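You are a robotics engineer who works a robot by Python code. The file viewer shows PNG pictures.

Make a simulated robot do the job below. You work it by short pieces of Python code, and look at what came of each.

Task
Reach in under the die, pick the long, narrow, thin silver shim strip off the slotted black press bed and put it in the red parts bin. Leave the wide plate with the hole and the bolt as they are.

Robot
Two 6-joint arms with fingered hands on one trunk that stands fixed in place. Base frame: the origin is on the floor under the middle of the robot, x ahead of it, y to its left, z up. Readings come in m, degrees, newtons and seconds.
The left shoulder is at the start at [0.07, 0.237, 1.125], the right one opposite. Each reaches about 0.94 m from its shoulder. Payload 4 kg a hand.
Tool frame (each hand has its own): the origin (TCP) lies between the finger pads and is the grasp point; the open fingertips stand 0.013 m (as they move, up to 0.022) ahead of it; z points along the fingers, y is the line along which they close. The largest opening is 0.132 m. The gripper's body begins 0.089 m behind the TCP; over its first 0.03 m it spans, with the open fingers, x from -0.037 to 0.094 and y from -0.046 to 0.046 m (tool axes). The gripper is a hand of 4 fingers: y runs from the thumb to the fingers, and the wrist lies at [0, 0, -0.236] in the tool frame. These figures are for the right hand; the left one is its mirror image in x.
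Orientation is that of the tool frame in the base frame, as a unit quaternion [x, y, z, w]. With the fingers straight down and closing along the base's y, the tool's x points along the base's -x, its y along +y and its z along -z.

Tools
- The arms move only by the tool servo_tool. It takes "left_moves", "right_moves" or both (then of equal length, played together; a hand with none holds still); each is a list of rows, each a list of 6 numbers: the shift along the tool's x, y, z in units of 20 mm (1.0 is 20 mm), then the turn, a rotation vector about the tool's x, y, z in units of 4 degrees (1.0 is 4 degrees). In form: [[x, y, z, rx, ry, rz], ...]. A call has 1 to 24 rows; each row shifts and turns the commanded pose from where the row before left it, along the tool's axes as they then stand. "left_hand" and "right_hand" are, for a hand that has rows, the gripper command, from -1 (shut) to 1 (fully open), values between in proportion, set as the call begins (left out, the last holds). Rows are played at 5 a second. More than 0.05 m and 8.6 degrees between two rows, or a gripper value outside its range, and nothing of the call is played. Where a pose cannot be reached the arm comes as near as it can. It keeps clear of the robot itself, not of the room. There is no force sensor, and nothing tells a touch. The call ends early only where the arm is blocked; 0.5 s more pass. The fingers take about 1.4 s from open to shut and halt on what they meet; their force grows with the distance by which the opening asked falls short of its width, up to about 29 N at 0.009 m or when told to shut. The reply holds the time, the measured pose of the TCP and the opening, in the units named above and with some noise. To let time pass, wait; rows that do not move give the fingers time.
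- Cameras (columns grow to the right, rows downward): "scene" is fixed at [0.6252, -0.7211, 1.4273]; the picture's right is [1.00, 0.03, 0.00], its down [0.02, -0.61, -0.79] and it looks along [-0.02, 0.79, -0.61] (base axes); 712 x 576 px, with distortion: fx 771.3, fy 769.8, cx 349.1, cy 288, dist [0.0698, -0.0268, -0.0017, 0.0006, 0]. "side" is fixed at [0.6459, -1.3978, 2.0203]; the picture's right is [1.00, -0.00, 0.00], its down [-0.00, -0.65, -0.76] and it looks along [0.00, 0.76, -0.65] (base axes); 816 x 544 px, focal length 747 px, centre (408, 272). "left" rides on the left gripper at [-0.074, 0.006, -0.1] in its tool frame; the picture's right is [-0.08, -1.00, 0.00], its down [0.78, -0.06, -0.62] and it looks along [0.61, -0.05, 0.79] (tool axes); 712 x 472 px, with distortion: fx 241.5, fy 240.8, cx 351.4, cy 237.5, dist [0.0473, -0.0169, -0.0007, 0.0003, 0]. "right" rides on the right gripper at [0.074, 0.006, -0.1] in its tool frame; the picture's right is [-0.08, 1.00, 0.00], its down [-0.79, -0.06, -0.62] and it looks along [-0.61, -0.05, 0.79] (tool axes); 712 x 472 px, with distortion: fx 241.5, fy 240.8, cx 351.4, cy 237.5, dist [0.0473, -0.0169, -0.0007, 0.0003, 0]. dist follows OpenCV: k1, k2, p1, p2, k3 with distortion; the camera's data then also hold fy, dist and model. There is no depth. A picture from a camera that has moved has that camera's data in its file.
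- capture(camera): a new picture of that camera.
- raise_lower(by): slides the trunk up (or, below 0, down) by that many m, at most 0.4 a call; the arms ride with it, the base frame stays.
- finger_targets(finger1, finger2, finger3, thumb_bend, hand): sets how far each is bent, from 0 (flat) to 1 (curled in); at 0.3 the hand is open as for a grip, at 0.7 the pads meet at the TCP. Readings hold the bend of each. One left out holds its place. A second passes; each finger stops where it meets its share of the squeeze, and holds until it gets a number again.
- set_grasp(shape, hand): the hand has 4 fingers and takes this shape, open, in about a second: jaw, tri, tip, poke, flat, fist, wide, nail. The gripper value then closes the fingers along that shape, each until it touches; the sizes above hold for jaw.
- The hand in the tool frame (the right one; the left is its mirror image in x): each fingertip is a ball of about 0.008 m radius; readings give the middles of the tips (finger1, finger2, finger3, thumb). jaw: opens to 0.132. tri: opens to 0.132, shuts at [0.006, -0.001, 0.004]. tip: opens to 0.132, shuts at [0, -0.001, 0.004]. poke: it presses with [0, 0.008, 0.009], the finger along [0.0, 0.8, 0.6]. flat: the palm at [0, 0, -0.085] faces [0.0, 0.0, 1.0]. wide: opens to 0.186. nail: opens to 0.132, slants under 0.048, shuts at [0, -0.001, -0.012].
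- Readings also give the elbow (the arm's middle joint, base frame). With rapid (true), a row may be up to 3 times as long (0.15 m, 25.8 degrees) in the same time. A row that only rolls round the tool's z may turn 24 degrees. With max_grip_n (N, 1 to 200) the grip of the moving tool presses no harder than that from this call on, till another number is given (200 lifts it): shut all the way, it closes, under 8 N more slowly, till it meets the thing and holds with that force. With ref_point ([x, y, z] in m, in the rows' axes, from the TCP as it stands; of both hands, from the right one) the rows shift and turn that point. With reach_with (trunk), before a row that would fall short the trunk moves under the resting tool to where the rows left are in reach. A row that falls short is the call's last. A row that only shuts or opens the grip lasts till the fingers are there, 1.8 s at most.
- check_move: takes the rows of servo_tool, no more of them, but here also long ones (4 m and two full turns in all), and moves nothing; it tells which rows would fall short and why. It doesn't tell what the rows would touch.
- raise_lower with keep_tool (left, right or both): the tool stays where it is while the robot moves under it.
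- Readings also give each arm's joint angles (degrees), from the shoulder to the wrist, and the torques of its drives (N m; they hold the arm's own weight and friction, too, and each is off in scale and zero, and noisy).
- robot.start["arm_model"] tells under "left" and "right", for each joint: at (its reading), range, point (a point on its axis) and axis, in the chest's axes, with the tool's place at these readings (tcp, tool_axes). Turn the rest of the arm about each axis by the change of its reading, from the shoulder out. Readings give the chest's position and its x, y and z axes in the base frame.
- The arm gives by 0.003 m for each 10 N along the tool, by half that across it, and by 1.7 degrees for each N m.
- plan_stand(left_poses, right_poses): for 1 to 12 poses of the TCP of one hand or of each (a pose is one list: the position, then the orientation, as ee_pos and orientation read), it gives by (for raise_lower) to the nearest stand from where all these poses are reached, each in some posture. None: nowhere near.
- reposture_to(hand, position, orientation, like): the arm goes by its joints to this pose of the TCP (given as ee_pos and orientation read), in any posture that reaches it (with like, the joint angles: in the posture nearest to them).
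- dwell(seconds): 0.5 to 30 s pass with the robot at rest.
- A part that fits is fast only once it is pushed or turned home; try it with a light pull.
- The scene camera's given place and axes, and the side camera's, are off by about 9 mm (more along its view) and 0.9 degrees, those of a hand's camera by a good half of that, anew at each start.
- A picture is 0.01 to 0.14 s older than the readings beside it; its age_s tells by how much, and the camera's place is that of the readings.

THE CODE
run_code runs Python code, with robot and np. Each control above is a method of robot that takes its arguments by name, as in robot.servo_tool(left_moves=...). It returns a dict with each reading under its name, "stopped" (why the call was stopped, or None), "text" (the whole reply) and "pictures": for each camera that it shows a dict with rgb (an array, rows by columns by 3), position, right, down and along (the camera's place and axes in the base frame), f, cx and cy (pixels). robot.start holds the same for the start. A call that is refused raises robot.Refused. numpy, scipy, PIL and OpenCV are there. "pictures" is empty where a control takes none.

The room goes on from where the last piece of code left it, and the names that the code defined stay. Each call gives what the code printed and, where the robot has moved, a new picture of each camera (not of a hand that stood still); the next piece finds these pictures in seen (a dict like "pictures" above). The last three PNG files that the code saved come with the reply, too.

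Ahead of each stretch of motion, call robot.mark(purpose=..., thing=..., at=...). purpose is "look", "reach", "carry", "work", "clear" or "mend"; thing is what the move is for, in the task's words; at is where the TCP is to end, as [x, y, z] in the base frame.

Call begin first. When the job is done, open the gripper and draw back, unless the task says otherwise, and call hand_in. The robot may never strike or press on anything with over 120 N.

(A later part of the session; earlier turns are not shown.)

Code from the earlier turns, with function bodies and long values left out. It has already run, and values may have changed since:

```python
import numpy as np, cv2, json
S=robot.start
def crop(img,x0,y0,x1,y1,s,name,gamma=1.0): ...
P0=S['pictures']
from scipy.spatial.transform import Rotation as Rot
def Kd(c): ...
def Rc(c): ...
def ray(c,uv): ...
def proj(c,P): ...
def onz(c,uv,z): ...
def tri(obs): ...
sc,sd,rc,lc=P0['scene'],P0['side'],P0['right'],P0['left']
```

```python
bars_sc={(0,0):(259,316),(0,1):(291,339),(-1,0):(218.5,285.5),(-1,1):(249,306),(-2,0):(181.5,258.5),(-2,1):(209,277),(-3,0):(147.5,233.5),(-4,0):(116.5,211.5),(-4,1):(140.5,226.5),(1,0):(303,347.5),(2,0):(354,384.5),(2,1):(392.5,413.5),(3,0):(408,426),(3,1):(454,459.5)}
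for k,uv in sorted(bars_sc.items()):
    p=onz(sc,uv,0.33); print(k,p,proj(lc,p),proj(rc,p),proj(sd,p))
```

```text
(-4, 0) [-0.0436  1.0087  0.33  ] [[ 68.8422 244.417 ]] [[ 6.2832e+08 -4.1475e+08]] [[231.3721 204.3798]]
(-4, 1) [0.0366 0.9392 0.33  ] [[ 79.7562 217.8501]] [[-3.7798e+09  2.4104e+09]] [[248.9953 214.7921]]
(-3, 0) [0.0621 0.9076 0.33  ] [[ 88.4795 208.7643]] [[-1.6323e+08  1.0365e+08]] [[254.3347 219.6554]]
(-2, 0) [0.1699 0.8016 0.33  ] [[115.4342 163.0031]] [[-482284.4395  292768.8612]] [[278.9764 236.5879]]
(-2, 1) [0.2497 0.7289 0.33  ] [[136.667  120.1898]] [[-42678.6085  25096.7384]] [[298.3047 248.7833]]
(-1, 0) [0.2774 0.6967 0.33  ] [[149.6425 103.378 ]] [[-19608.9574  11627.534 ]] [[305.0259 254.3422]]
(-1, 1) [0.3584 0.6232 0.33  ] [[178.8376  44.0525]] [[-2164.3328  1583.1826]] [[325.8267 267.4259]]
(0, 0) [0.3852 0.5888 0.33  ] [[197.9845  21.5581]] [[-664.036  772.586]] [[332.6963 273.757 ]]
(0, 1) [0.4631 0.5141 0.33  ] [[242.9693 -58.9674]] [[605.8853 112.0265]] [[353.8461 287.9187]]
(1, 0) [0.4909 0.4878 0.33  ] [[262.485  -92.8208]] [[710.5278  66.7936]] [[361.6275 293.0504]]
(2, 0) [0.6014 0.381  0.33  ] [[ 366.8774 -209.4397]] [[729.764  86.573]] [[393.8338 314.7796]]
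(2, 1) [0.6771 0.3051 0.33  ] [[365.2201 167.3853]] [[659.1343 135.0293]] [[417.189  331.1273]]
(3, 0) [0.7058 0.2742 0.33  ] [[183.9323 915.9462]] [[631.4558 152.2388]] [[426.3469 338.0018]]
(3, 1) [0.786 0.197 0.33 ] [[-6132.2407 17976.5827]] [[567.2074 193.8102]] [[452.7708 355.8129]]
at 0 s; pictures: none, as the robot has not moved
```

```python
from scipy.optimize import least_squares
bars_sd={(0,0):(335,271.5),(0,1):(357,286),(-1,0):(308,253),(-1,1):(328.5,266),(-2,0):(281.5,234.5),(-2,1):(301,247),(-3,0):(257,217.5),(-3,1):(275.5,230),(-4,0):(233.5,202),(-4,1):(251,213),(1,0):(365,291.5),(2,1):(421.5,330),(3,0):(430,337),(3,1):(457,355)}
bars_l={(-1,1):(157,38.5),(-1,0):(124,100.5),(-2,1):(113,119),(-2,0):(88.5,163),(-3,1):(80.5,177),(0,0):(172.5,13)}
bars_r={(3,0):(641,150.5),(2,1):(669.5,132.5)}
def adj(c,x):
    c=dict(c); R=Rc(c)@Rot.from_rotvec(x[3:6]).as_matrix()
    c['position']=np.array(c['position'])+Rc(c)@x[:3]; c['right'],c['down'],c['along']=R.T; return c
L0=np.array(S['left_ee_pos']);R0=np.array(S['right_ee_pos'])
known=[('scene',L0+[0,0,.236],(162.3,121.5)),('side',L0+[0,0,.236],(287.5,167)),('scene',R0+[0,0,.236],(314.5,402)),('side',R0+[0,0,.236],(380.7,312.5)),
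 ('scene',L0+[-0.0007,-0.0763,-0.0036],(174.8,274)),('side',L0+[-0.0007,-0.0763,-0.0036],(293,250.5)),('side',R0+[0,-0.0746,-0.0042],(383,413.5)),
 ('scene',L0+[0.0235,0.0737,-0.0054],(204.5,227.5)),('scene',L0+[0.0002,0.074,-0.0048],(191.5,227))]
free={'binBR':{'scene':(431,425.5),'side':(444,336),'right':(628,175)},
'labBR':{'scene':(422.3,410.3),'side':(438.3,327.2),'right':(655,172.5)},
'labTR':{'scene':(423,401.7),'side':(438.7,321.6),'right':(668.5,179)},
'binTFR':{'scene':(433,379.7),'side':(444,308.8),'right':(700,205)},
'binTFL':{'scene':(371,347.5),'side':(407.3,291)},
'binTBR':{'scene':(498.5,314.5),'side':(484,269.5)},
'plateL':{'scene':(228,231.5),'side':(311,215.5)},
'plateR':{'scene':(267.5,259),'side':(338,233.8)},
'hole':{'scene':(279.5,228),'side':(345.5,212)},
'shimFL':{'scene':(320.5,304),'side':(375.3,263.8)},
'shimBL':{'scene':(327.7,299.7),'side':(379.7,261)},
'hex':{'scene':(406,264),'side':(421.5,249)},
'wire':{'scene':(85.5,309),'side':(218,269)},
'stripR':{'scene':(699.5,283),'side':(548,257.5)},
'upcorner':{'scene':(397,17),'side':(415,125)},
}
names=['scene','side','left','right']; fk=list(free)
def unpack(x):
    cams={n:adj(P0[n],x[6*i:6*i+6]) for i,n in enumerate(names)}
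    return cams,x[24:30],x[30:].reshape(-1,3)
def barpt(b,k):
    d=np.array([np.cos(b[3]),np.sin(b[3]),0]); return b[:3]+d*(k[0]*b[4]+k[1]*b[5])
def res(x):
    cams,b,F=unpack(x); r=[]
    for i,n in enumerate(names):
        s=1 if i<2 else 0.55
        r+=list(x[6*i:6*i+3]/(s*np.array([.005,.005,.009])))+list(x[6*i+3:6*i+6]/(s*np.radians(.55)))
    for n,D in (('scene',bars_sc),('side',bars_sd),('left',bars_l),('right',bars_r)):
        for k,uv in D.items(): r+=list((proj(cams[n],barpt(b,k))[0]-uv)/1.0)
    for n,p,uv in known: r+=list((proj(cams[n],p)[0]-uv)/1.0)
    for k,p in zip(fk,F):
        for n,uv in free[k].items(): r+=list((proj(cams[n],p)[0]-uv)/0.7)
    return np.array(r)
x0=np.r_[np.zeros(24),0.385,0.589,0.33,np.radians(-44),0.15,0.11,np.array([tri([(P0[n],uv) for n,uv in free[k].items()])[0] for k in fk]).ravel()]
sol=least_squares(res,x0,loss='soft_l1',x_scale=0.01)
cams,b,F=unpack(sol.x)
print(sol.cost, b,np.degrees(b[3])); print(sol.x[:24].reshape(4,6))
cov=np.linalg.inv(sol.jac.T@sol.jac); sg=np.sqrt(np.diag(cov)); print(sg[24:30])
for i,(k,p) in enumerate(zip(fk,F)): print(k,p,sg[30+3*i:33+3*i])
print(res(sol.x).round(1))
```

```text
17.79282975483987 [ 0.3816  0.6044  0.3363 -0.786   0.1528  0.1117] -45.034863535600046
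[[-0.0005 -0.0016 -0.0081  0.0058 -0.      0.0056]
 [-0.0051 -0.0002  0.0034  0.0021 -0.0033  0.0055]
 [ 0.0011 -0.0005  0.0143  0.0003  0.0107  0.0009]
 [ 0.0002  0.0008  0.0062  0.0003 -0.0006  0.0036]]
[0.002  0.0049 0.0044 0.0032 0.0007 0.001 ]
binBR [0.7466 0.2699 0.349 ] [0.0026 0.0062 0.0066]
labBR [0.729  0.2788 0.3797] [0.0024 0.0062 0.0062]
labTR [0.7289 0.2765 0.4056] [0.0023 0.0059 0.0058]
binTFR [0.7428 0.2743 0.4659] [0.0024 0.0058 0.0052]
binTFL [0.6326 0.4178 0.4099] [0.0022 0.2256 0.2013]
binTBR [0.8777 0.4354 0.4845] [0.0064 0.0318 0.026 ]
plateL [0.2665 0.9172 0.3528] [0.0092 0.0438 0.0296]
plateR [0.3711 0.856  0.3116] [0.0092 0.0598 0.0433]
hole [0.3952 0.9448 0.3477] [0.0075 0.055  0.0369]
shimFL [0.5216 0.5957 0.3771] [0.0083 0.1103 0.089 ]
shimBL [0.5366 0.6104 0.3777] [0.0074 0.1139 0.091 ]
hex [ 0.6684 -0.0045  0.9171] [0.0019 0.0308 0.0226]
wire [-0.0862  0.7783  0.2051] [0.0115 0.026  0.0212]
stripR [ 0.947  -0.1106  0.974 ] [0.0039 0.0088 0.0071]
upcorner [0.6555 0.2184 1.1233] [0.0016 0.013  0.0054]
[-0.1 -0.3 -0.9  0.6 -0.   0.6 -1.  -0.   0.4  0.2 -0.3  0.6  0.4 -0.2  2.9  0.1  2.   0.2  0.1  0.3  1.2  0.1 -0.1  0.7 -0.2 -1.1 -0.1 -0.4  0.
 -0.3 -1.4  0.6  0.3 -0.4 -0.7  0.7  0.7 -0.1  0.7 -0.9 -0.9  0.6  0.4  0.3 -1.1 -0.   0.5  0.7  0.6 -0.2  0.  -0.1  0.7  0.   0.1  0.3 -0.1 -0.6
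 -0.4  0.3  0.3 -0.1 -0.2  0.5  0.2  0.  -0.4 -0.2  0.5 -0.5 -0.1  0.1  0.3  0.4 -0.2  0.5  0.7 -0.1 -0.1 -0.   0.3  0.8 -0.2 -0.5  0.3 -0.2  0.1
  0.   0.2  0.1 -0.5 -0.2  0.8 -0.1 -0.2  0.1 -0.1 -0.3  0.1 -0.6 -0.2 -0.1 -0.2  0.2 -0.5  1.7  0.3  1.1 -0.2 -0.4  0.4  0.   0.5 -0.   0.2  0.2
 -0.2  0.4  0.3  0.   0.1  0.3  0.1  0.2  0.3  0.   0.1 -0.2 -0.2  0.3  0.   0.  -0.4 -1.3 -0.7 -1.1 -1.1  0.1 -0.1  0.2  0.2 -0.3  0.   0.3 -0.1
 -0.5 -0.1  0.1  0.1 -0.1 -0.2  0.2  0.2 -0.3  0.1 -0.1 -0.1  0.1  0.1 -0.1 -0.1  0.1  0.  -0.  -0.   0.   0.1  0.1 -0.3 -0.2  0.  -0.2 -0.   0.3
 -0.  -0.1  0.   0.3  0.   0.  -0.  -0. ]
at 0 s; pictures: none, as the robot has not moved
```

```python
U=np.array([1,-1,0])/2**.5; V=np.array([1,1,0])/2**.5; Z=np.array([0,0,1.])
M=np.array([U,V,Z])
def uvz(p): return M@np.array(p)
def xyz(q): return M.T@np.array(q,float)
def onplane(c,uv,n,d):
    o,v=ray(c,uv); return o+v*(d-o@n)/(v@n)
csc,csd=cams['scene'],cams['side']
zb=0.345
for k in [(0,0),(0,1),(1,0),(1,1),(2,0),(2,1),(3,0)]: print(k,uvz(barpt(b,k)))
for n,uv in dict(shFL=(320.5,304),shBL=(327.7,299.7),shF=(374,341),shB=(380,335.5),binBR=(431,425.5),binBL=(370,393),binBackR=(490,362),post=(365,266),stud1=(337,263),stud2=(351,270),chip=(343,278),plL=(228,231.5),plR=(267.5,259),post2=(243,189)).items():
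    p=onz(csc,uv,zb); print(n,p,uvz(p))
for n,uv in dict(TFL=(371,347.5),TFR=(433,379.7),TBL=(435.5,287.5),TBR=(498.5,314.5)).items():
    p=onz(csc,uv,0.467); print(n,p,uvz(p))
for k,p in zip(fk,F): print(k,uvz(p))
# die lower edge: planes from both cameras
def edge(c,a,b_):
    o,v1=ray(c,a);_,v2=ray(c,b_); n=np.cross(v1,v2); n/=np.linalg.norm(n); return n,n@o
for vv in np.arange(0.5,0.72,0.02):
    print(round(vv,2),[uvz(onplane(csc,p,V,vv))[[0,2]] for p in [(188,131),(339,192),(555,309),(711,390)]],[uvz(onplane(csd,p,V,vv))[[0,2]] for p in [(302,162),(385,207),(505,277),(585,324)]])
```

```text
(0, 0) [-0.1575  0.6972  0.3363]
(0, 1) [-0.0458  0.6971  0.3363]
(1, 0) [-0.0048  0.6971  0.3363]
(1, 1) [0.1069 0.697  0.3363]
(2, 0) [0.148  0.697  0.3363]
(2, 1) [0.2597 0.6969 0.3363]
(3, 0) [0.3007 0.6969 0.3363]
shFL [0.5183 0.6357 0.345 ] [-0.083  0.816  0.345]
shBL [0.5339 0.6518 0.345 ] [-0.0834  0.8384  0.345 ]
shF [0.6395 0.5117 0.345 ] [0.0904 0.814  0.345 ]
shB [0.6524 0.5298 0.345 ] [0.0867 0.836  0.345 ]
binBR [0.7468 0.2739 0.345 ] [0.3344 0.7217 0.345 ]
binBL [0.6318 0.3565 0.345 ] [0.1947 0.6988 0.345 ]
binBackR [0.8779 0.4518 0.345 ] [0.3013 0.9403 0.345 ]
post [0.6174 0.7852 0.345 ] [-0.1186  0.9918  0.345 ]
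stud1 [0.5494 0.7962 0.345 ] [-0.1746  0.9515  0.345 ]
stud2 [0.5841 0.7681 0.345 ] [-0.1301  0.9561  0.345 ]
chip [0.566  0.7355 0.345 ] [-0.1199  0.9203  0.345 ]
plL [0.264  0.9293 0.345 ] [-0.4704  0.8438  0.345 ]
plR [0.3789 0.8094 0.345 ] [-0.3044  0.8402  0.345 ]
post2 [0.2733 1.1455 0.345 ] [-0.6167  1.0033  0.345 ]
TFL [0.6323 0.3543 0.467 ] [0.1965 0.6977 0.467 ]
TFR [0.743 0.271 0.467] [0.3338 0.717  0.467 ]
TBL [0.7643 0.5427 0.467 ] [0.1567 0.9242 0.467 ]
TBR [0.8823 0.4574 0.467 ] [0.3004 0.9474 0.467 ]
binBR [0.3371 0.7188 0.349 ]
labBR [0.3183 0.7127 0.3797]
labTR [0.3199 0.711  0.4056]
binTFR [0.3312 0.7192 0.4659]
binTFL [0.1519 0.7427 0.4099]
binTBR [0.3127 0.9285 0.4845]
plateL [-0.4601  0.837   0.3528]
plateR [-0.3429  0.8677  0.3116]
hole [-0.3886  0.9475  0.3477]
shimFL [-0.0524  0.79    0.3771]
shimBL [-0.0522  0.8111  0.3777]
hex [0.4758 0.4695 0.9171]
wire [-0.6112  0.4894  0.2051]
stripR [0.7478 0.5914 0.974 ]
upcorner [0.3091 0.6179 1.1233]
0.5 [array([-0.0123,  0.9014]), array([0.3301, 0.9384]), array([0.6529, 0.937 ]), array([0.8146, 0.939 ])] [array([-0.0074,  0.9344]), array([0.3205, 0.9463]), array([0.7028, 0.9466]), array([0.9136, 0.9459])]
0.52 [array([-0.0462,  0.8828]), array([0.3082, 0.9211]), array([0.6423, 0.9196]), array([0.8096, 0.9217])] [array([-0.0354,  0.9134]), array([0.2989, 0.9255]), array([0.6886, 0.9258]), array([0.9034, 0.9251])]
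0.54 [array([-0.08  ,  0.8642]), array([0.2863, 0.9038]), array([0.6317, 0.9022]), array([0.8047, 0.9044])] [array([-0.0634,  0.8924]), array([0.2772, 0.9048]), array([0.6743, 0.9051]), array([0.8932, 0.9044])]
0.56 [array([-0.1139,  0.8456]), array([0.2644, 0.8865]), array([0.6211, 0.8849]), array([0.7998, 0.8871])] [array([-0.0914,  0.8715]), array([0.2555, 0.884 ]), array([0.66  , 0.8843]), array([0.8831, 0.8836])]
0.58 [array([-0.1477,  0.827 ]), array([0.2426, 0.8692]), array([0.6106, 0.8675]), array([0.7948, 0.8698])] [array([-0.1194,  0.8505]), array([0.2339, 0.8633]), array([0.6458, 0.8636]), array([0.8729, 0.8629])]
0.6 [array([-0.1816,  0.8084]), array([0.2207, 0.8519]), array([0.6   , 0.8501]), array([0.7899, 0.8525])] [array([-0.1474,  0.8295]), array([0.2122, 0.8425]), array([0.6315, 0.8428]), array([0.8627, 0.8421])]
0.62 [array([-0.2154,  0.7898]), array([0.1988, 0.8346]), array([0.5894, 0.8328]), array([0.785 , 0.8352])] [array([-0.1754,  0.8085]), array([0.1906, 0.8218]), array([0.6173, 0.8221]), array([0.8525, 0.8213])]
0.64 [array([-0.2493,  0.7712]), array([0.1769, 0.8172]), array([0.5788, 0.8154]), array([0.7801, 0.8179])] [array([-0.2035,  0.7876]), array([0.1689, 0.801 ]), array([0.603 , 0.8014]), array([0.8423, 0.8006])]
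0.66 [array([-0.2831,  0.7525]), array([0.1551, 0.7999]), array([0.5682, 0.798 ]), array([0.7751, 0.8006])] [array([-0.2315,  0.7666]), array([0.1473, 0.7803]), array([0.5887, 0.7806]), array([0.8322, 0.7798])]
0.68 [array([-0.317 ,  0.7339]), array([0.1332, 0.7826]), array([0.5576, 0.7807]), array([0.7702, 0.7833])] [array([-0.2595,  0.7456]), array([0.1256, 0.7595]), array([0.5745, 0.7599]), array([0.822 , 0.7591])]
0.7 [array([-0.3508,  0.7153]), array([0.1113, 0.7653]), array([0.5471, 0.7633]), array([0.7653, 0.766 ])] [array([-0.2875,  0.7246]), array([0.1039, 0.7388]), array([0.5602, 0.7391]), array([0.8118, 0.7383])]
at 0 s; pictures: none, as the robot has not moved
```

```python
AM=S['arm_model']
def fk_(q,zc,side='left'):
    m=AM[side]; R=np.eye(3); t=np.zeros(3); pts=[]
    for i in range(7):
        p=np.array(m['point'][i]); a=np.array(m['axis'][i],float)
        pts.append(R@p+t)
        if np.linalg.norm(a)>0:
            Ri=Rot.from_rotvec(a/np.linalg.norm(a)*np.radians(q[i]-m['at'][i])).as_matrix()
            t=R@(p-Ri@p)+t; R=R@Ri
    off=np.array([0,0,zc])
    return R@np.array(m['tcp'])+t+off, R@np.array(m['tool_axes']).T, np.array(pts)+off
def ik(p,R,zc,q0,side='left'):
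    rg=np.array(AM[side]['range']); idx=[0,1,3,4,5,6]
    def f(x):
        q=np.zeros(7);q[idx]=x; P,Rr,_=fk_(q,zc,side)
        return np.r_[P-p,0.2*Rot.from_matrix(Rr@R.T).as_rotvec()]
    s=least_squares(f,np.clip(np.array(q0)[idx],rg[idx,0]+.01,rg[idx,1]-.01),bounds=(rg[idx,0],rg[idx,1]))
    q=np.zeros(7);q[idx]=s.x; return q,np.linalg.norm(s.fun)
Rdown=np.diag([-1.,1,-1])
def Ryaw(deg): return Rot.from_euler('z',deg,degrees=True).as_matrix()@Rdown
def tilt(R,az,deg): # fingers swing toward azimuth az
    ax=np.array([np.sin(np.radians(az)),-np.cos(np.radians(az)),0]); return Rot.from_rotvec(ax*np.radians(deg)).as_matrix()@R
qL=np.array(S['left_joint angles'])
for zc in [0.85,0.78,0.72,0.65,0.6]:
    print('zc',zc)
    for nm,p,R in [('A',xyz([0.01,0.826,0.35]),Ryaw(-45)),('B',xyz([0.01,0.826,0.35]),Ryaw(135)),
       ('binA-',xyz([0.247,0.822,0.385]),tilt(Ryaw(-126),54,15)),('binA+',xyz([0.247,0.822,0.385]),tilt(Ryaw(54),54,15)),('binA+hi',xyz([0.247,0.822,0.53]),tilt(Ryaw(54),54,15))]:
        best=None
        for q7 in (-120,0,120):
            q,e=ik(p,R,zc,[40,20,0,50,0,-80,q7])
            if best is None or e<best[1]-1e-5: best=(q,e)
        q,e=best; print(' ',nm,q.round(0),round(e,4),'elbow uvz',uvz(fk_(q,zc)[2][3]).round(3))
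crop(P0['scene']['rgb'],130,0,430,240,4,'a.png',0.8)
crop(P0['side']['rgb'],230,70,450,240,5,'b.png',0.8)
```

```text
zc 0.85
  A [ 39.  32.   0.  42.  25. -86.  21.] 0.0 elbow uvz [-0.101  0.505  0.637]
  B [  39.   32.    0.   42.   25.  -86. -159.] 0.0 elbow uvz [-0.101  0.505  0.636]
  binA- [ 63.  10.   0.  13.  -7. -67. -42.] 0.0 elbow uvz [0.071 0.493 0.72 ]
  binA+ [ 63.  10.   0.  14.  -7. -67. 138.] 0.0 elbow uvz [0.071 0.493 0.719]
  binA+hi [ 59.  11.   0.  47.  -5. -95. 134.] 0.0 elbow uvz [0.056 0.49  0.695]
zc 0.78
  A [ 38.  36.   0.  54.  27. -97.  25.] 0.0 elbow uvz [-0.121  0.509  0.571]
  B [  38.   36.    0.   54.   27.  -97. -155.] 0.0 elbow uvz [-0.121  0.509  0.571]
  binA- [ 57.  11.   0.  38.  -5. -85. -44.] 0.0 elbow uvz [0.055 0.484 0.613]
  binA+ [ 57.  11.   0.  38.  -5. -85. 136.] 0.0 elbow uvz [0.055 0.484 0.613]
  binA+hi [  63.   12.    0.   50.   -5. -103.  132.] 0.0 elbow uvz [0.063 0.499 0.651]
zc 0.72
  A [  40.   38.    0.   60.   29. -105.   27.] 0.0 elbow uvz [-0.127  0.518  0.524]
  B [  40.   38.    0.   60.   29. -105. -153.] 0.0 elbow uvz [-0.127  0.518  0.524]
  binA- [ 58.  11.   0.  45.  -5. -93. -46.] 0.0 elbow uvz [0.056 0.489 0.561]
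  binA+ [ 58.  11.   0.  45.  -5. -93. 134.] 0.0 elbow uvz [0.056 0.489 0.561]
  binA+hi [  69.   11.    0.   49.   -6. -108.  131.] 0.0 elbow uvz [0.071 0.507 0.623]
zc 0.65
  A [  45.   40.    0.   64.   30. -113.   27.] 0.0 elbow uvz [-0.126  0.531  0.476]
  B [  45.   40.    0.   64.   30. -113. -152.] 0.0 elbow uvz [-0.126  0.531  0.476]
  binA- [  62.   11.    0.   49.   -5. -101.  -47.] 0.0 elbow uvz [0.062 0.497 0.515]
  binA+ [  62.   11.    0.   49.   -5. -101.  133.] 0.0 elbow uvz [0.062 0.497 0.514]
  binA+hi [  77.   11.    0.   45.   -8. -111.  130.] 0.0 elbow uvz [0.08  0.513 0.601]
zc 0.6
  A [  46.   42.    0.   68.   33. -115.   29.] 0.0156 elbow uvz [-0.136  0.538  0.439]
  B [  46.   42.    0.   68.   33. -115. -151.] 0.0157 elbow uvz [-0.136  0.538  0.439]
  binA- [  66.   12.    0.   50.   -6. -106.  -48.] 0.0 elbow uvz [0.068 0.504 0.489]
  binA+ [  66.   12.    0.   50.   -6. -106.  132.] 0.0 elbow uvz [0.068 0.504 0.489]
  binA+hi [  84.   11.    0.   40.  -10. -112.  129.] 0.0 elbow uvz [0.084 0.514 0.595]
at 0 s; pictures: a.png, b.png
```

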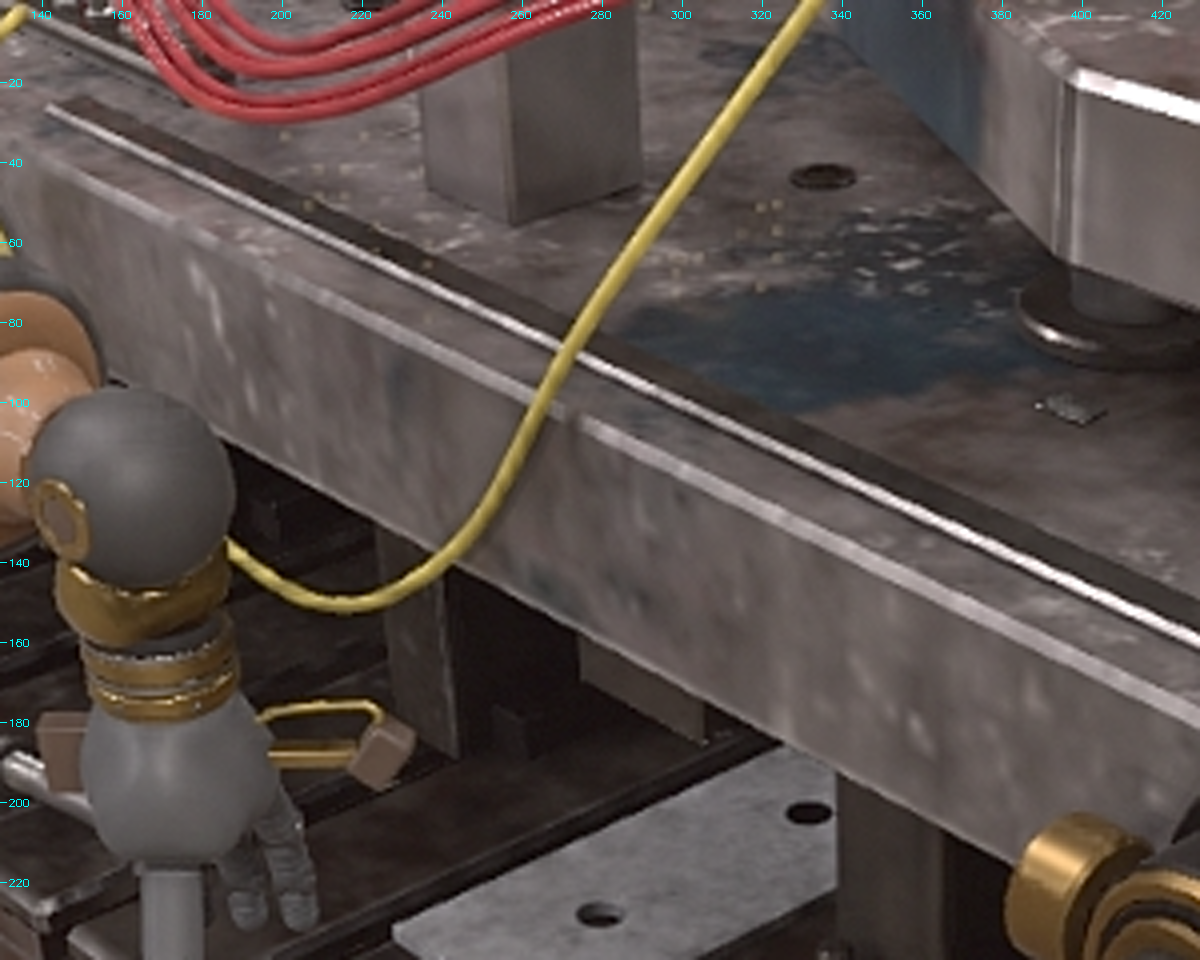

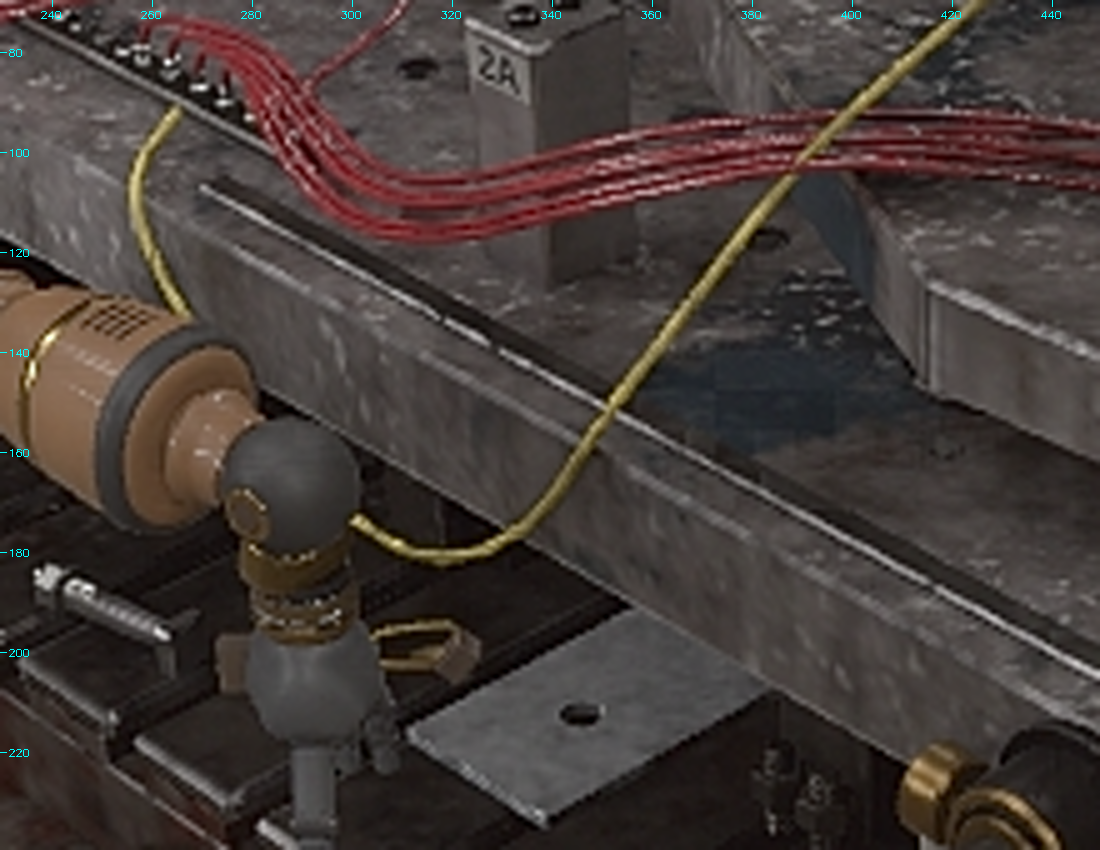

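```python
for n,(a,c) in dict(stripL=((141.5,26),(270.3,106.7)),blockFoot=((258,55.3),(338.3,127)),hole=((335,43.3),(383,117)),upc=((398,18.3),(415.5,125.7)),cordlow=((215,150.3),(318,181)),plateTop=((324,185.5),(357,191)),wireTop=((153,265.5),(263,240)),ringbot=((452,370),(445,300.5)),ringknob=((399,219),(419.5,228)),ringpin=((494,272),(461.5,253))).items():
    p,e=tri([(csc,a),(csd,c)]); print(n,uvz(p),e)
for vv in (0.54,0.57,0.6):
  print(vv,'low edge',[uvz(onplane(csc,p,V,vv))[[0,2]] for p in [(185,106),(290,165),(382,216)]],[uvz(onplane(csd,p,V,vv))[[0,2]] for p in [(284,148),(357,191),(410,221)]])
  print(vv,'top edge',[uvz(onplane(csc,p,V,vv))[[0,2]] for p in [(142,39),(267,101),(429,180)]],[uvz(onplane(csd,p,V,vv))[[0,2]] for p in [(272,120),(350,160),(400,187)]])
  print(vv,'cord',uvz(onplane(csc,(215,150),V,vv)))
print('left pts',[uvz(p).round(3) for p in fk_(qL,1.1242)[2]])
```

```text
stripL [-0.2396  0.576   0.9873] [array([ 0.1, -0.1]), array([-0.1,  0. ])]
blockFoot [-0.0183  0.6468  0.9795] [array([-1.1,  0.3]), array([ 0.6, -0.2])]
hole [0.0323 0.7689 0.9818] [array([ 0.3, -0. ]), array([-0.2,  0. ])]
upc [0.3112 0.6176 1.1224] [array([0., 0.]), array([-0., -0.])]
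cordlow [0.0233 0.5229 0.875 ] [array([ 0.9, -0.6]), array([-0.5,  0.4])]
plateTop [-0.0063  0.7287  0.7241] [array([-16.7,  -3. ]), array([10.1,  1.6])]
wireTop [-0.4997  0.6365  0.3245] [array([-0.1,  0.2]), array([ 0. , -0.1])]
ringbot [0.551  0.4757 0.7965] [array([-0.2,  0.7]), array([ 0.1, -0.3])]
ringknob [0.4537 0.4822 0.9614] [array([2.2, 0.7]), array([-1.1, -0.3])]
ringpin [0.5744 0.5004 0.9421] [array([-0., -0.]), array([0., 0.])]
0.54 low edge [array([-0.0778,  0.9085]), array([0.1838, 0.9047]), array([0.3678, 0.9026])] [array([-0.1437,  0.9047]), array([0.1696, 0.9036]), array([0.368 , 0.9066])]
0.54 top edge [array([-0.1794,  0.9897]), array([0.1411, 0.9872]), array([0.4422, 0.9854])] [array([-0.1854,  0.979 ]), array([0.1491, 0.9904]), array([0.3339, 0.9927])]
0.54 cord [-0.0062  0.54    0.8573]
0.57 low edge [array([-0.1285,  0.8828]), array([0.1459, 0.8788]), array([0.339 , 0.8765])] [array([-0.1879,  0.8736]), array([0.1341, 0.8724]), array([0.338 , 0.8756])]
0.57 top edge [array([-0.235 ,  0.9679]), array([0.1011, 0.9654]), array([0.417 , 0.9634])] [array([-0.2308,  0.9499]), array([0.113 , 0.9617]), array([0.303, 0.964])]
0.57 cord [-0.0533  0.57    0.8291]
0.6 low edge [array([-0.1792,  0.8571]), array([0.1081, 0.8528]), array([0.3102, 0.8505])] [array([-0.2322,  0.8425]), array([0.0986, 0.8413]), array([0.3081, 0.8445])]
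0.6 top edge [array([-0.2906,  0.9462]), array([0.0612, 0.9435]), array([0.3919, 0.9415])] [array([-0.2762,  0.9209]), array([0.0769, 0.9329]), array([0.2721, 0.9353])]
0.6 cord [-0.1005  0.6     0.8008]
left pts [array([-0.066,  0.165,  1.124]), array([-0.118,  0.217,  1.125]), array([-0.202,  0.266,  1.079]), array([-0.379,  0.401,  0.959]), array([-0.276,  0.442,  0.931]), array([-0.047,  0.479,  0.914]), array([-0.047,  0.479,  0.859])]
at 0 s; pictures: none, as the robot has not moved
```

```python
clc=cams['left']
# white wire: for left-camera pixels, find the depth at which they fall on the wire in the scene and side pictures
wire_sc=np.array([(85.5,305),(100,287),(130,272),(153,265.5),(168,273),(185,284),(194,295),(196,310),(194,340),(192,372)],float)
wire_sd=np.array([(217,266),(235,252),(263,240),(275,246),(290,253),(294.5,262),(294.5,290),(294.5,320)],float)
def dpoly(P,q):
    a,b_=P[:-1],P[1:]; t=np.clip(((q-a)*(b_-a)).sum(1)/((b_-a)**2).sum(1),0,1); return np.linalg.norm(a+t[:,None]*(b_-a)-q,axis=1).min()
for uv in [(302,116),(280,122),(250,126),(220,128),(190,131),(168,137)]:
    zs=np.arange(0.15,0.6,0.002); 
    e=[dpoly(wire_sc,proj(csc,onz(clc,uv,z))[0])+dpoly(wire_sd,proj(csd,onz(clc,uv,z))[0]) for z in zs]
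    z=zs[np.argmin(e)]; print(uv,uvz(onz(clc,uv,z)),round(min(e),1), uvz(onz(clc,uv,0.2)),proj(csc,onz(clc,uv,0.2)))
for zc in (0.83,0.8):
  for nm,p,R in [('look',xyz([0.06,0.78,0.46]),Ryaw(-45)),('A',xyz([0.02,0.826,0.35]),Ryaw(-45)),('Aup',xyz([0.02,0.826,0.52]),Ryaw(-45)),
       ('bin',xyz([0.247,0.822,0.385]),tilt(Ryaw(-126),54,12)),('binhi',xyz([0.247,0.822,0.52]),tilt(Ryaw(-126),54,12)),('keep',L0,Ryaw(0))]:
        q,e=ik(p,R,zc,[40,20,0,50,0,-80,0] if nm!='keep' else qL); print(zc,nm,q.round(0),round(e,4),uvz(fk_(q,zc)[2][3]))
```

```text
(302, 116) [-0.1283  0.5089  0.302 ] 11.3 [-0.1555  0.5045  0.2   ] [[194.8027 401.4231]]
(280, 122) [-0.1808  0.5269  0.256 ] 2.7 [-0.2001  0.5267  0.2   ] [[191.7217 386.1325]]
(250, 126) [-0.2238  0.5583  0.272 ] 0.2 [-0.2557  0.5626  0.2   ] [[191.0634 366.2974]]
(220, 128) [-0.2602  0.5896  0.29  ] 0.3 [-0.3084  0.601   0.2   ] [[191.9913 347.702 ]]
(190, 131) [-0.2847  0.6144  0.324 ] 0.2 [-0.3632  0.6384  0.2   ] [[192.0177 329.9132]]
(168, 137) [-0.3067  0.6279  0.346 ] 0.2 [-0.4116  0.6623  0.2   ] [[188.9935 316.5944]]
0.83 look [  36.   33.    0.   71.   28. -110.   34.] 0.0 [-0.1136  0.4982  0.6064]
0.83 A [ 40.  32.   0.  45.  24. -90.  23.] 0.0 [-0.0999  0.5062  0.6176]
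0.83 Aup [  45.   38.    0.   63.   28. -112.   27.] 0.0 [-0.1176  0.5295  0.6527]
0.83 bin [ 67.  11.   0.  10.  -4. -69. -44.] 0.0005 [0.0726 0.5014 0.7207]
0.83 binhi [ 62.  12.   0.  43.  -3. -96. -47.] 0.0 [0.0589 0.4981 0.6928]
0.83 keep [  18.   90.    0.  141.  105. -106.  143.] 0.0197 [-0.3504  0.491   0.8402]
0.8 look [  38.   34.    0.   73.   29. -113.   35.] 0.0 [-0.1125  0.5051  0.5854]
0.8 A [ 39.  34.   0.  50.  26. -94.  24.] 0.0 [-0.1079  0.5078  0.5893]
0.8 Aup [  47.   39.    0.   64.   28. -115.   28.] 0.0025 [-0.1166  0.5351  0.633 ]
0.8 bin [ 61.  11.   0.  27.  -3. -80. -45.] 0.0 [0.0611 0.4932 0.6559]
0.8 binhi [  64.   12.    0.   44.   -3. -100.  -47.] 0.0 [0.0612 0.5014 0.6729]
0.8 keep [  25.   90.    0.  140.  110. -109.  143.] 0.0146 [-0.3513  0.4901  0.8134]
at 0 s; pictures: none, as the robot has not moved
```

```python
def pose(r,side='left'): return np.array(r[side+'_ee_pos']),Rot.from_quat(r[side+'_orientation']).as_matrix()
def show(r):
    p,R=pose(r); print('stopped',r['stopped'],'t',r['time'],'pos',p,'uvz',uvz(p),'width',r['left_width'],'bend',r['left_bend'])
    print('axes',R.T.round(3).tolist(),'q',r['left_joint angles'],'chest',r['chest position']); print('tips',r['left_fingertips'],'tau',r['left_joint torques'])
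pl,Rl=pose(S)
camR=Rl.T@Rc(lc); camt=np.array([-0.074,0.006,-0.1])
def handcam(p,R):
    c=dict(lc); c['position']=p+R@camt; c['right'],c['down'],c['along']=(R@camR).T; return c
for uu,vv in ((0.02,0.826),(0.05,0.80),(0.05,0.78)):
    print(uu,vv,proj(handcam(xyz([uu,vv,0.457]),Ryaw(-45)),[xyz([u,0.826,0.345]) for u in (-0.083,0.1,0.12,0.14,0.16)]).round(0).tolist(), ik(xyz([uu,vv,0.457]),Ryaw(-45),0.904,[40,20,0,50,0,-80,0]))
robot.mark(purpose='reach',thing='shim strip',at=xyz([0.02,0.826,0.35]).tolist())
r=robot.set_grasp(shape='nail',hand='left'); show(r)
r=robot.raise_lower(by=-0.22); show(r)
```

```text
0.02 0.826 [[345.0, 245.0], [361.0, 33.0], [365.0, -11.0], [369.0, -61.0], [373.0, -119.0]] (array([ 39.2582,  33.8   ,   0.    ,  50.6539,  25.6118, -94.682 ,  24.2713]), np.float64(4.2490874485608625e-11))
0.05 0.8 [[322.0, 263.0], [322.0, 84.0], [322.0, 49.0], [322.0, 8.0], [322.0, -40.0]] (array([ 36.1845,  31.2481,   0.    ,  57.9466,  25.0005, -97.7216,  28.8666]), np.float64(9.875418489079337e-11))
0.05 0.78 [[305.0, 262.0], [294.0, 81.0], [292.0, 46.0], [289.0, 4.0], [287.0, -44.0]] (array([ 31.9628,  31.6894,   0.    ,  64.7888,  26.904 , -99.8817,  31.8698]), np.float64(1.6669366827342305e-10))
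stopped None t 0.9 pos [0.3053 0.3708 0.6771] uvz [-0.0463  0.4781  0.6771] width 0.132 bend [0.03, 0.3, 0.03, 0.25]
axes [[-1.0, 0.0, 0.0], [0.0, 1.0, 0.0], [0.0, 0.0, -1.0]] q [-28.3, 61.4, 0.0, 131.8, 50.8, -85.8, 125.9] chest [0.0002, -0.0, 1.1242]
tips [[-0.0232, 0.0998, -0.0095], [-0.0002, 0.074, 0.0048], [0.023, 0.0998, -0.0096], [0.0, -0.0758, 0.0028]] tau [3.3, 11.43, -0.32, 4.57, 0.13, 0.03, -0.19]
stopped None t 4.2 pos [0.3054 0.3725 0.4585] uvz [-0.0474  0.4793  0.4585] width 0.132 bend [0.01, 0.3, 0.01, 0.3]
axes [[-1.0, 0.0, 0.0], [0.0, 1.0, 0.0], [0.0, 0.0, -1.0]] q [-28.4, 61.5, 0.0, 131.8, 50.8, -85.7, 126.0] chest [-0.0005, 0.0001, 0.9045]
tips [[-0.0228, 0.1013, -0.0117], [-0.0002, 0.074, 0.0048], [0.0233, 0.1018, -0.0113], [0.0002, -0.0762, 0.0039]] tau [3.33, 11.21, -0.19, 4.29, 0.1, 0.08, -0.27]
at 4 s; pictures: scene, right, left, side
```

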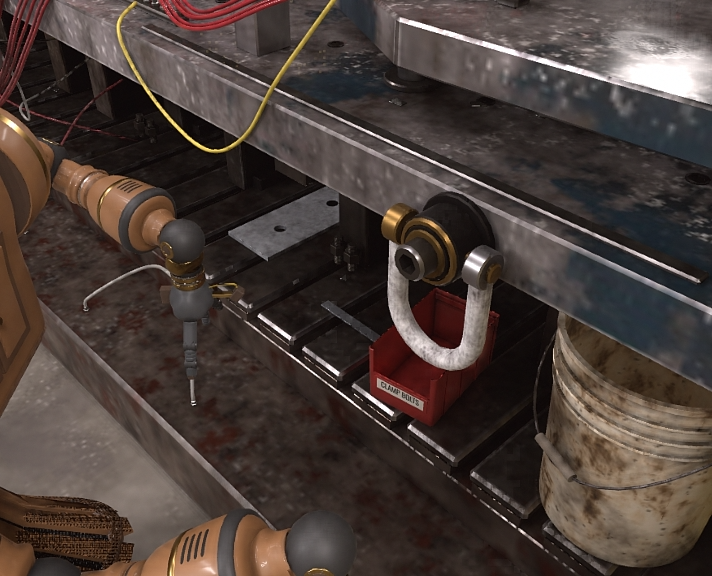

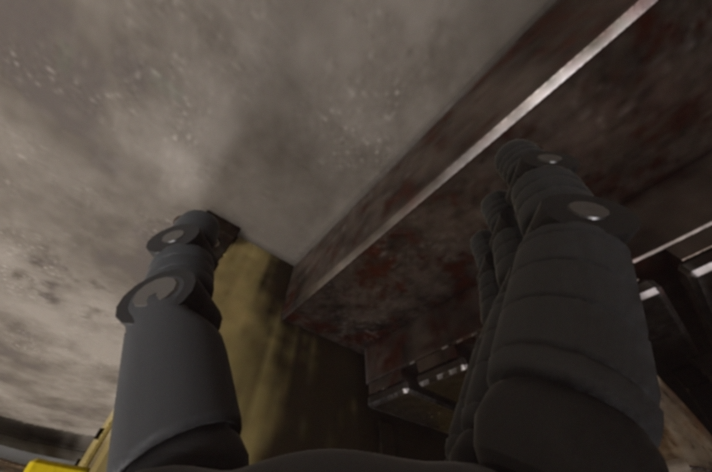

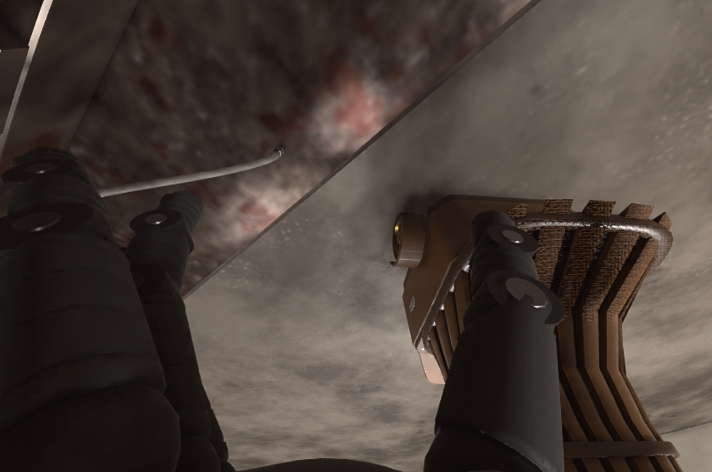

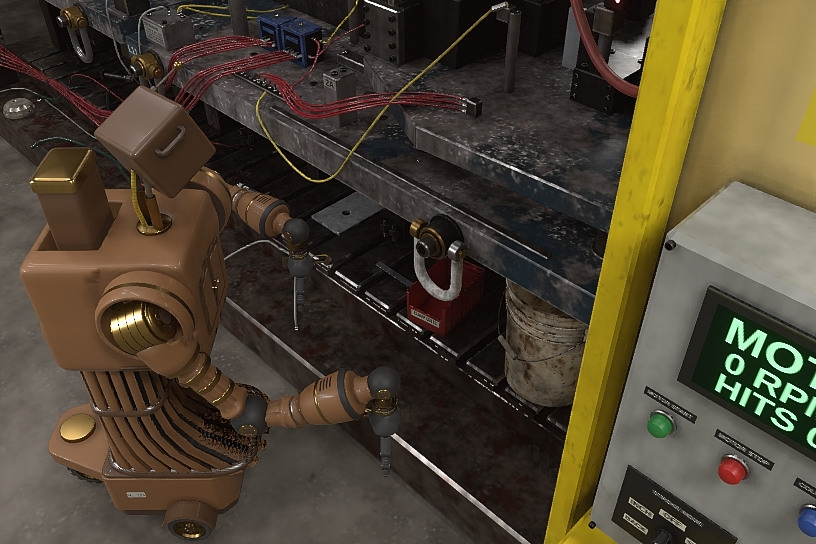

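```python
P1=dict(seen); r1=r
from scipy.spatial.transform import Slerp
def rows_from(poses):
    rows=[]
    for (p0,R0_),(p1,R1_) in zip(poses[:-1],poses[1:]):
        rows.append(np.r_[R0_.T@(p1-p0)/0.02,np.degrees(Rot.from_matrix(R0_.T@R1_).as_rotvec())/4].tolist())
    return rows
def ease(n):
    t=np.linspace(0,1,n+1); return 0.5*t+0.5*(3*t**2-2*t**3)
def line(p0,R0_,p1,R1_,n):
    sl=Slerp([0,1],Rot.from_matrix([R0_,R1_])); return [(p0+(p1-p0)*s,sl(min(max(s,0),1)).as_matrix()) for s in ease(n)]
def gval(w): return 2*w/0.132-1
p,R=pose(r)
path=line(p,R,xyz([0.05,0.805,0.455]),Ryaw(-45),13)
q=np.array(r['left_joint angles'])
for pp,RR in path[::2]:
    q,e=ik(pp,RR,0.9045,q); print(q.round(0),round(e,4),uvz(fk_(q,0.9045)[2][3]))
rows=rows_from(path)
print(robot.check_move(left_moves=rows)['text'])
```

```text
[-28.  62.   0. 132.  51. -86. 126.] 0.0 [-0.3786  0.4023  0.7404]
[-21.  57.   0. 126.  52. -90. 115.] 0.0 [-0.3597  0.4002  0.7117]
[-11.  51.   0. 117.  50. -96.  99.] 0.0 [-0.323   0.4036  0.6758]
[   0.   44.    0.  105.   45. -101.   80.] 0.0 [-0.2712  0.417   0.6483]
[  12.   39.    0.   91.   39. -103.   62.] 0.0 [-0.2135  0.4388  0.6385]
[  23.   35.    0.   76.   32. -102.   45.] 0.0 [-0.159   0.4642  0.6471]
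[ 33.  32.   0.  62.  27. -99.  32.] 0.0 [-0.1151  0.4876  0.6682]
every row is in reach
left fingertips at the last pose, as now bent (base frame): [[0.693, 0.589, 0.465], [0.657, 0.586, 0.449], [0.66, 0.622, 0.465], [0.551, 0.48, 0.45]]
at 4 s; pictures: scene, side
```

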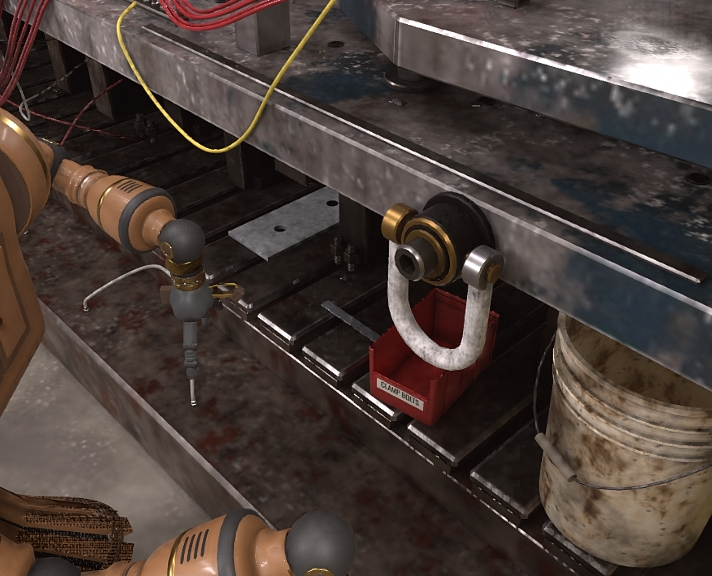

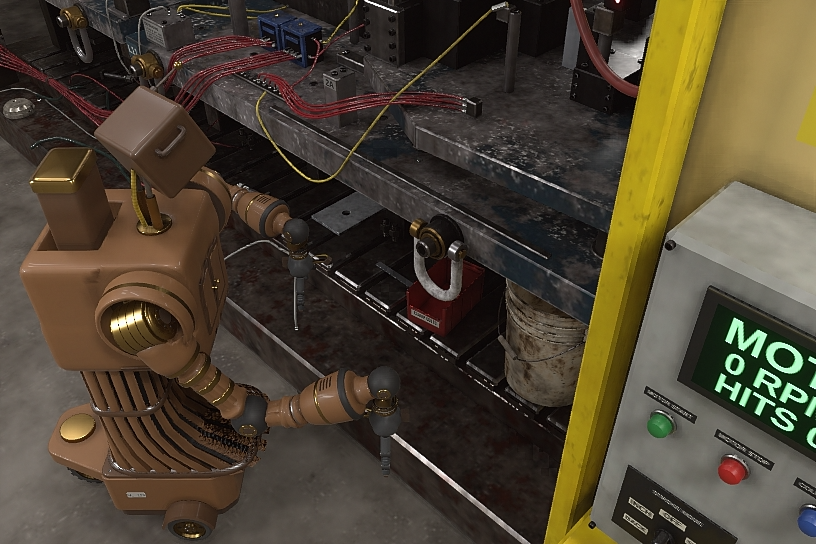

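```python
r=robot.servo_tool(left_moves=rows,left_hand=gval(0.036)); show(r)
```

```text
stopped None t 7.3 pos [0.6043 0.5342 0.454 ] uvz [0.0496 0.805  0.454 ] width 0.0366 bend [0.02, 0.64, 0.02, 0.46]
axes [[-0.705, 0.709, -0.002], [0.709, 0.705, -0.006], [-0.002, -0.006, -1.0]] q [37.4, 31.0, 0.0, 55.4, 24.6, -96.9, 27.8] chest [-0.0004, 0.0001, 0.9044]
tips [[-0.023, 0.1009, -0.0101], [0.001, 0.0256, -0.0109], [0.0232, 0.1007, -0.0091], [-0.0003, -0.0281, -0.0121]] tau [18.41, 9.86, -0.11, 7.31, 0.12, 0.04, -0.17]
at 7 s; pictures: scene, left, side
```

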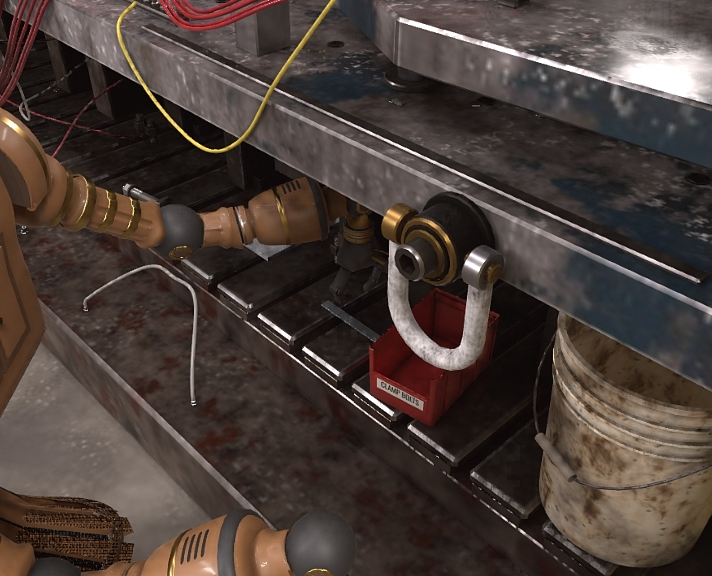

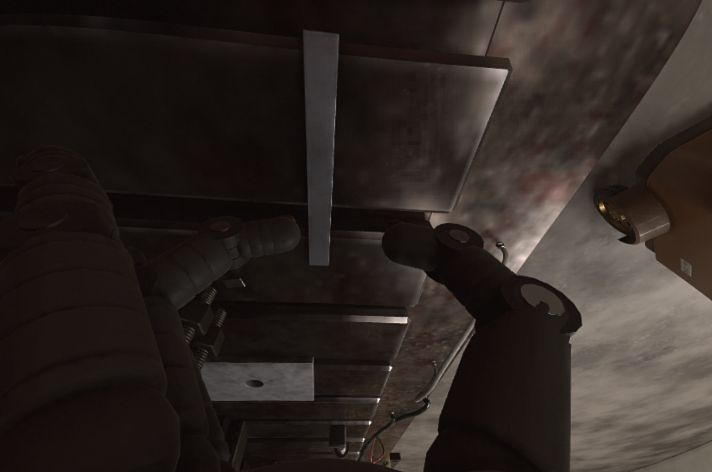

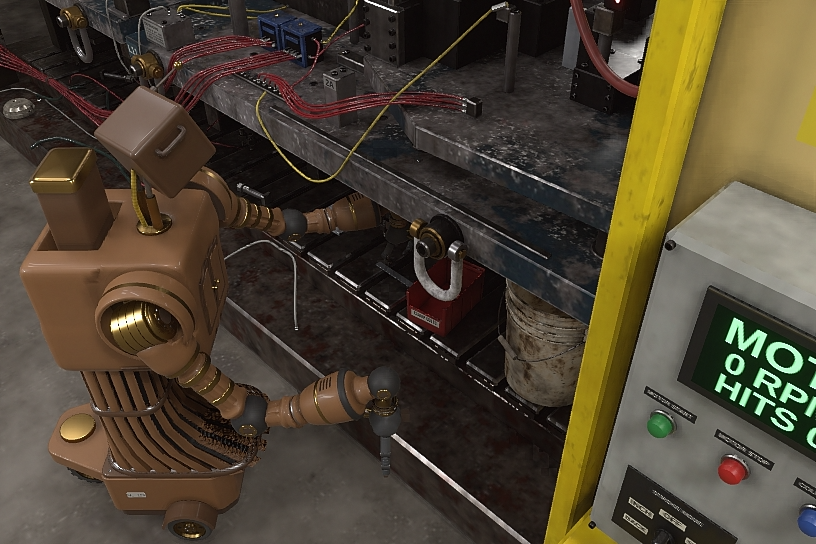

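```python
P2=dict(seen); r2=r
c2=P2['left']; print({k:v for k,v in c2.items() if k!='rgb'})
crop(c2['rgb'],200,10,530,310,3,'a.png',0.55)
crop(c2['rgb'],260,190,440,290,7,'b.png',0.5)
crop(c2['rgb'],190,290,450,440,5,'c.png',0.55)
```

```text
{'position': array([0.6627, 0.4856, 0.5547]), 'right': array([-0.6519, -0.7583,  0.0074]), 'down': array([-0.595 ,  0.5175,  0.6149]), 'along': array([-0.4701,  0.3964, -0.7886]), 'f': 241.5, 'cx': 351.4, 'cy': 237.5, 'fy': 240.8, 'dist': array([ 0.0473, -0.0169, -0.0007,  0.0003,  0.    ]), 'model': 'radial', 'age_s': 0.029}
at 7 s; pictures: a.png, b.png, c.png
```

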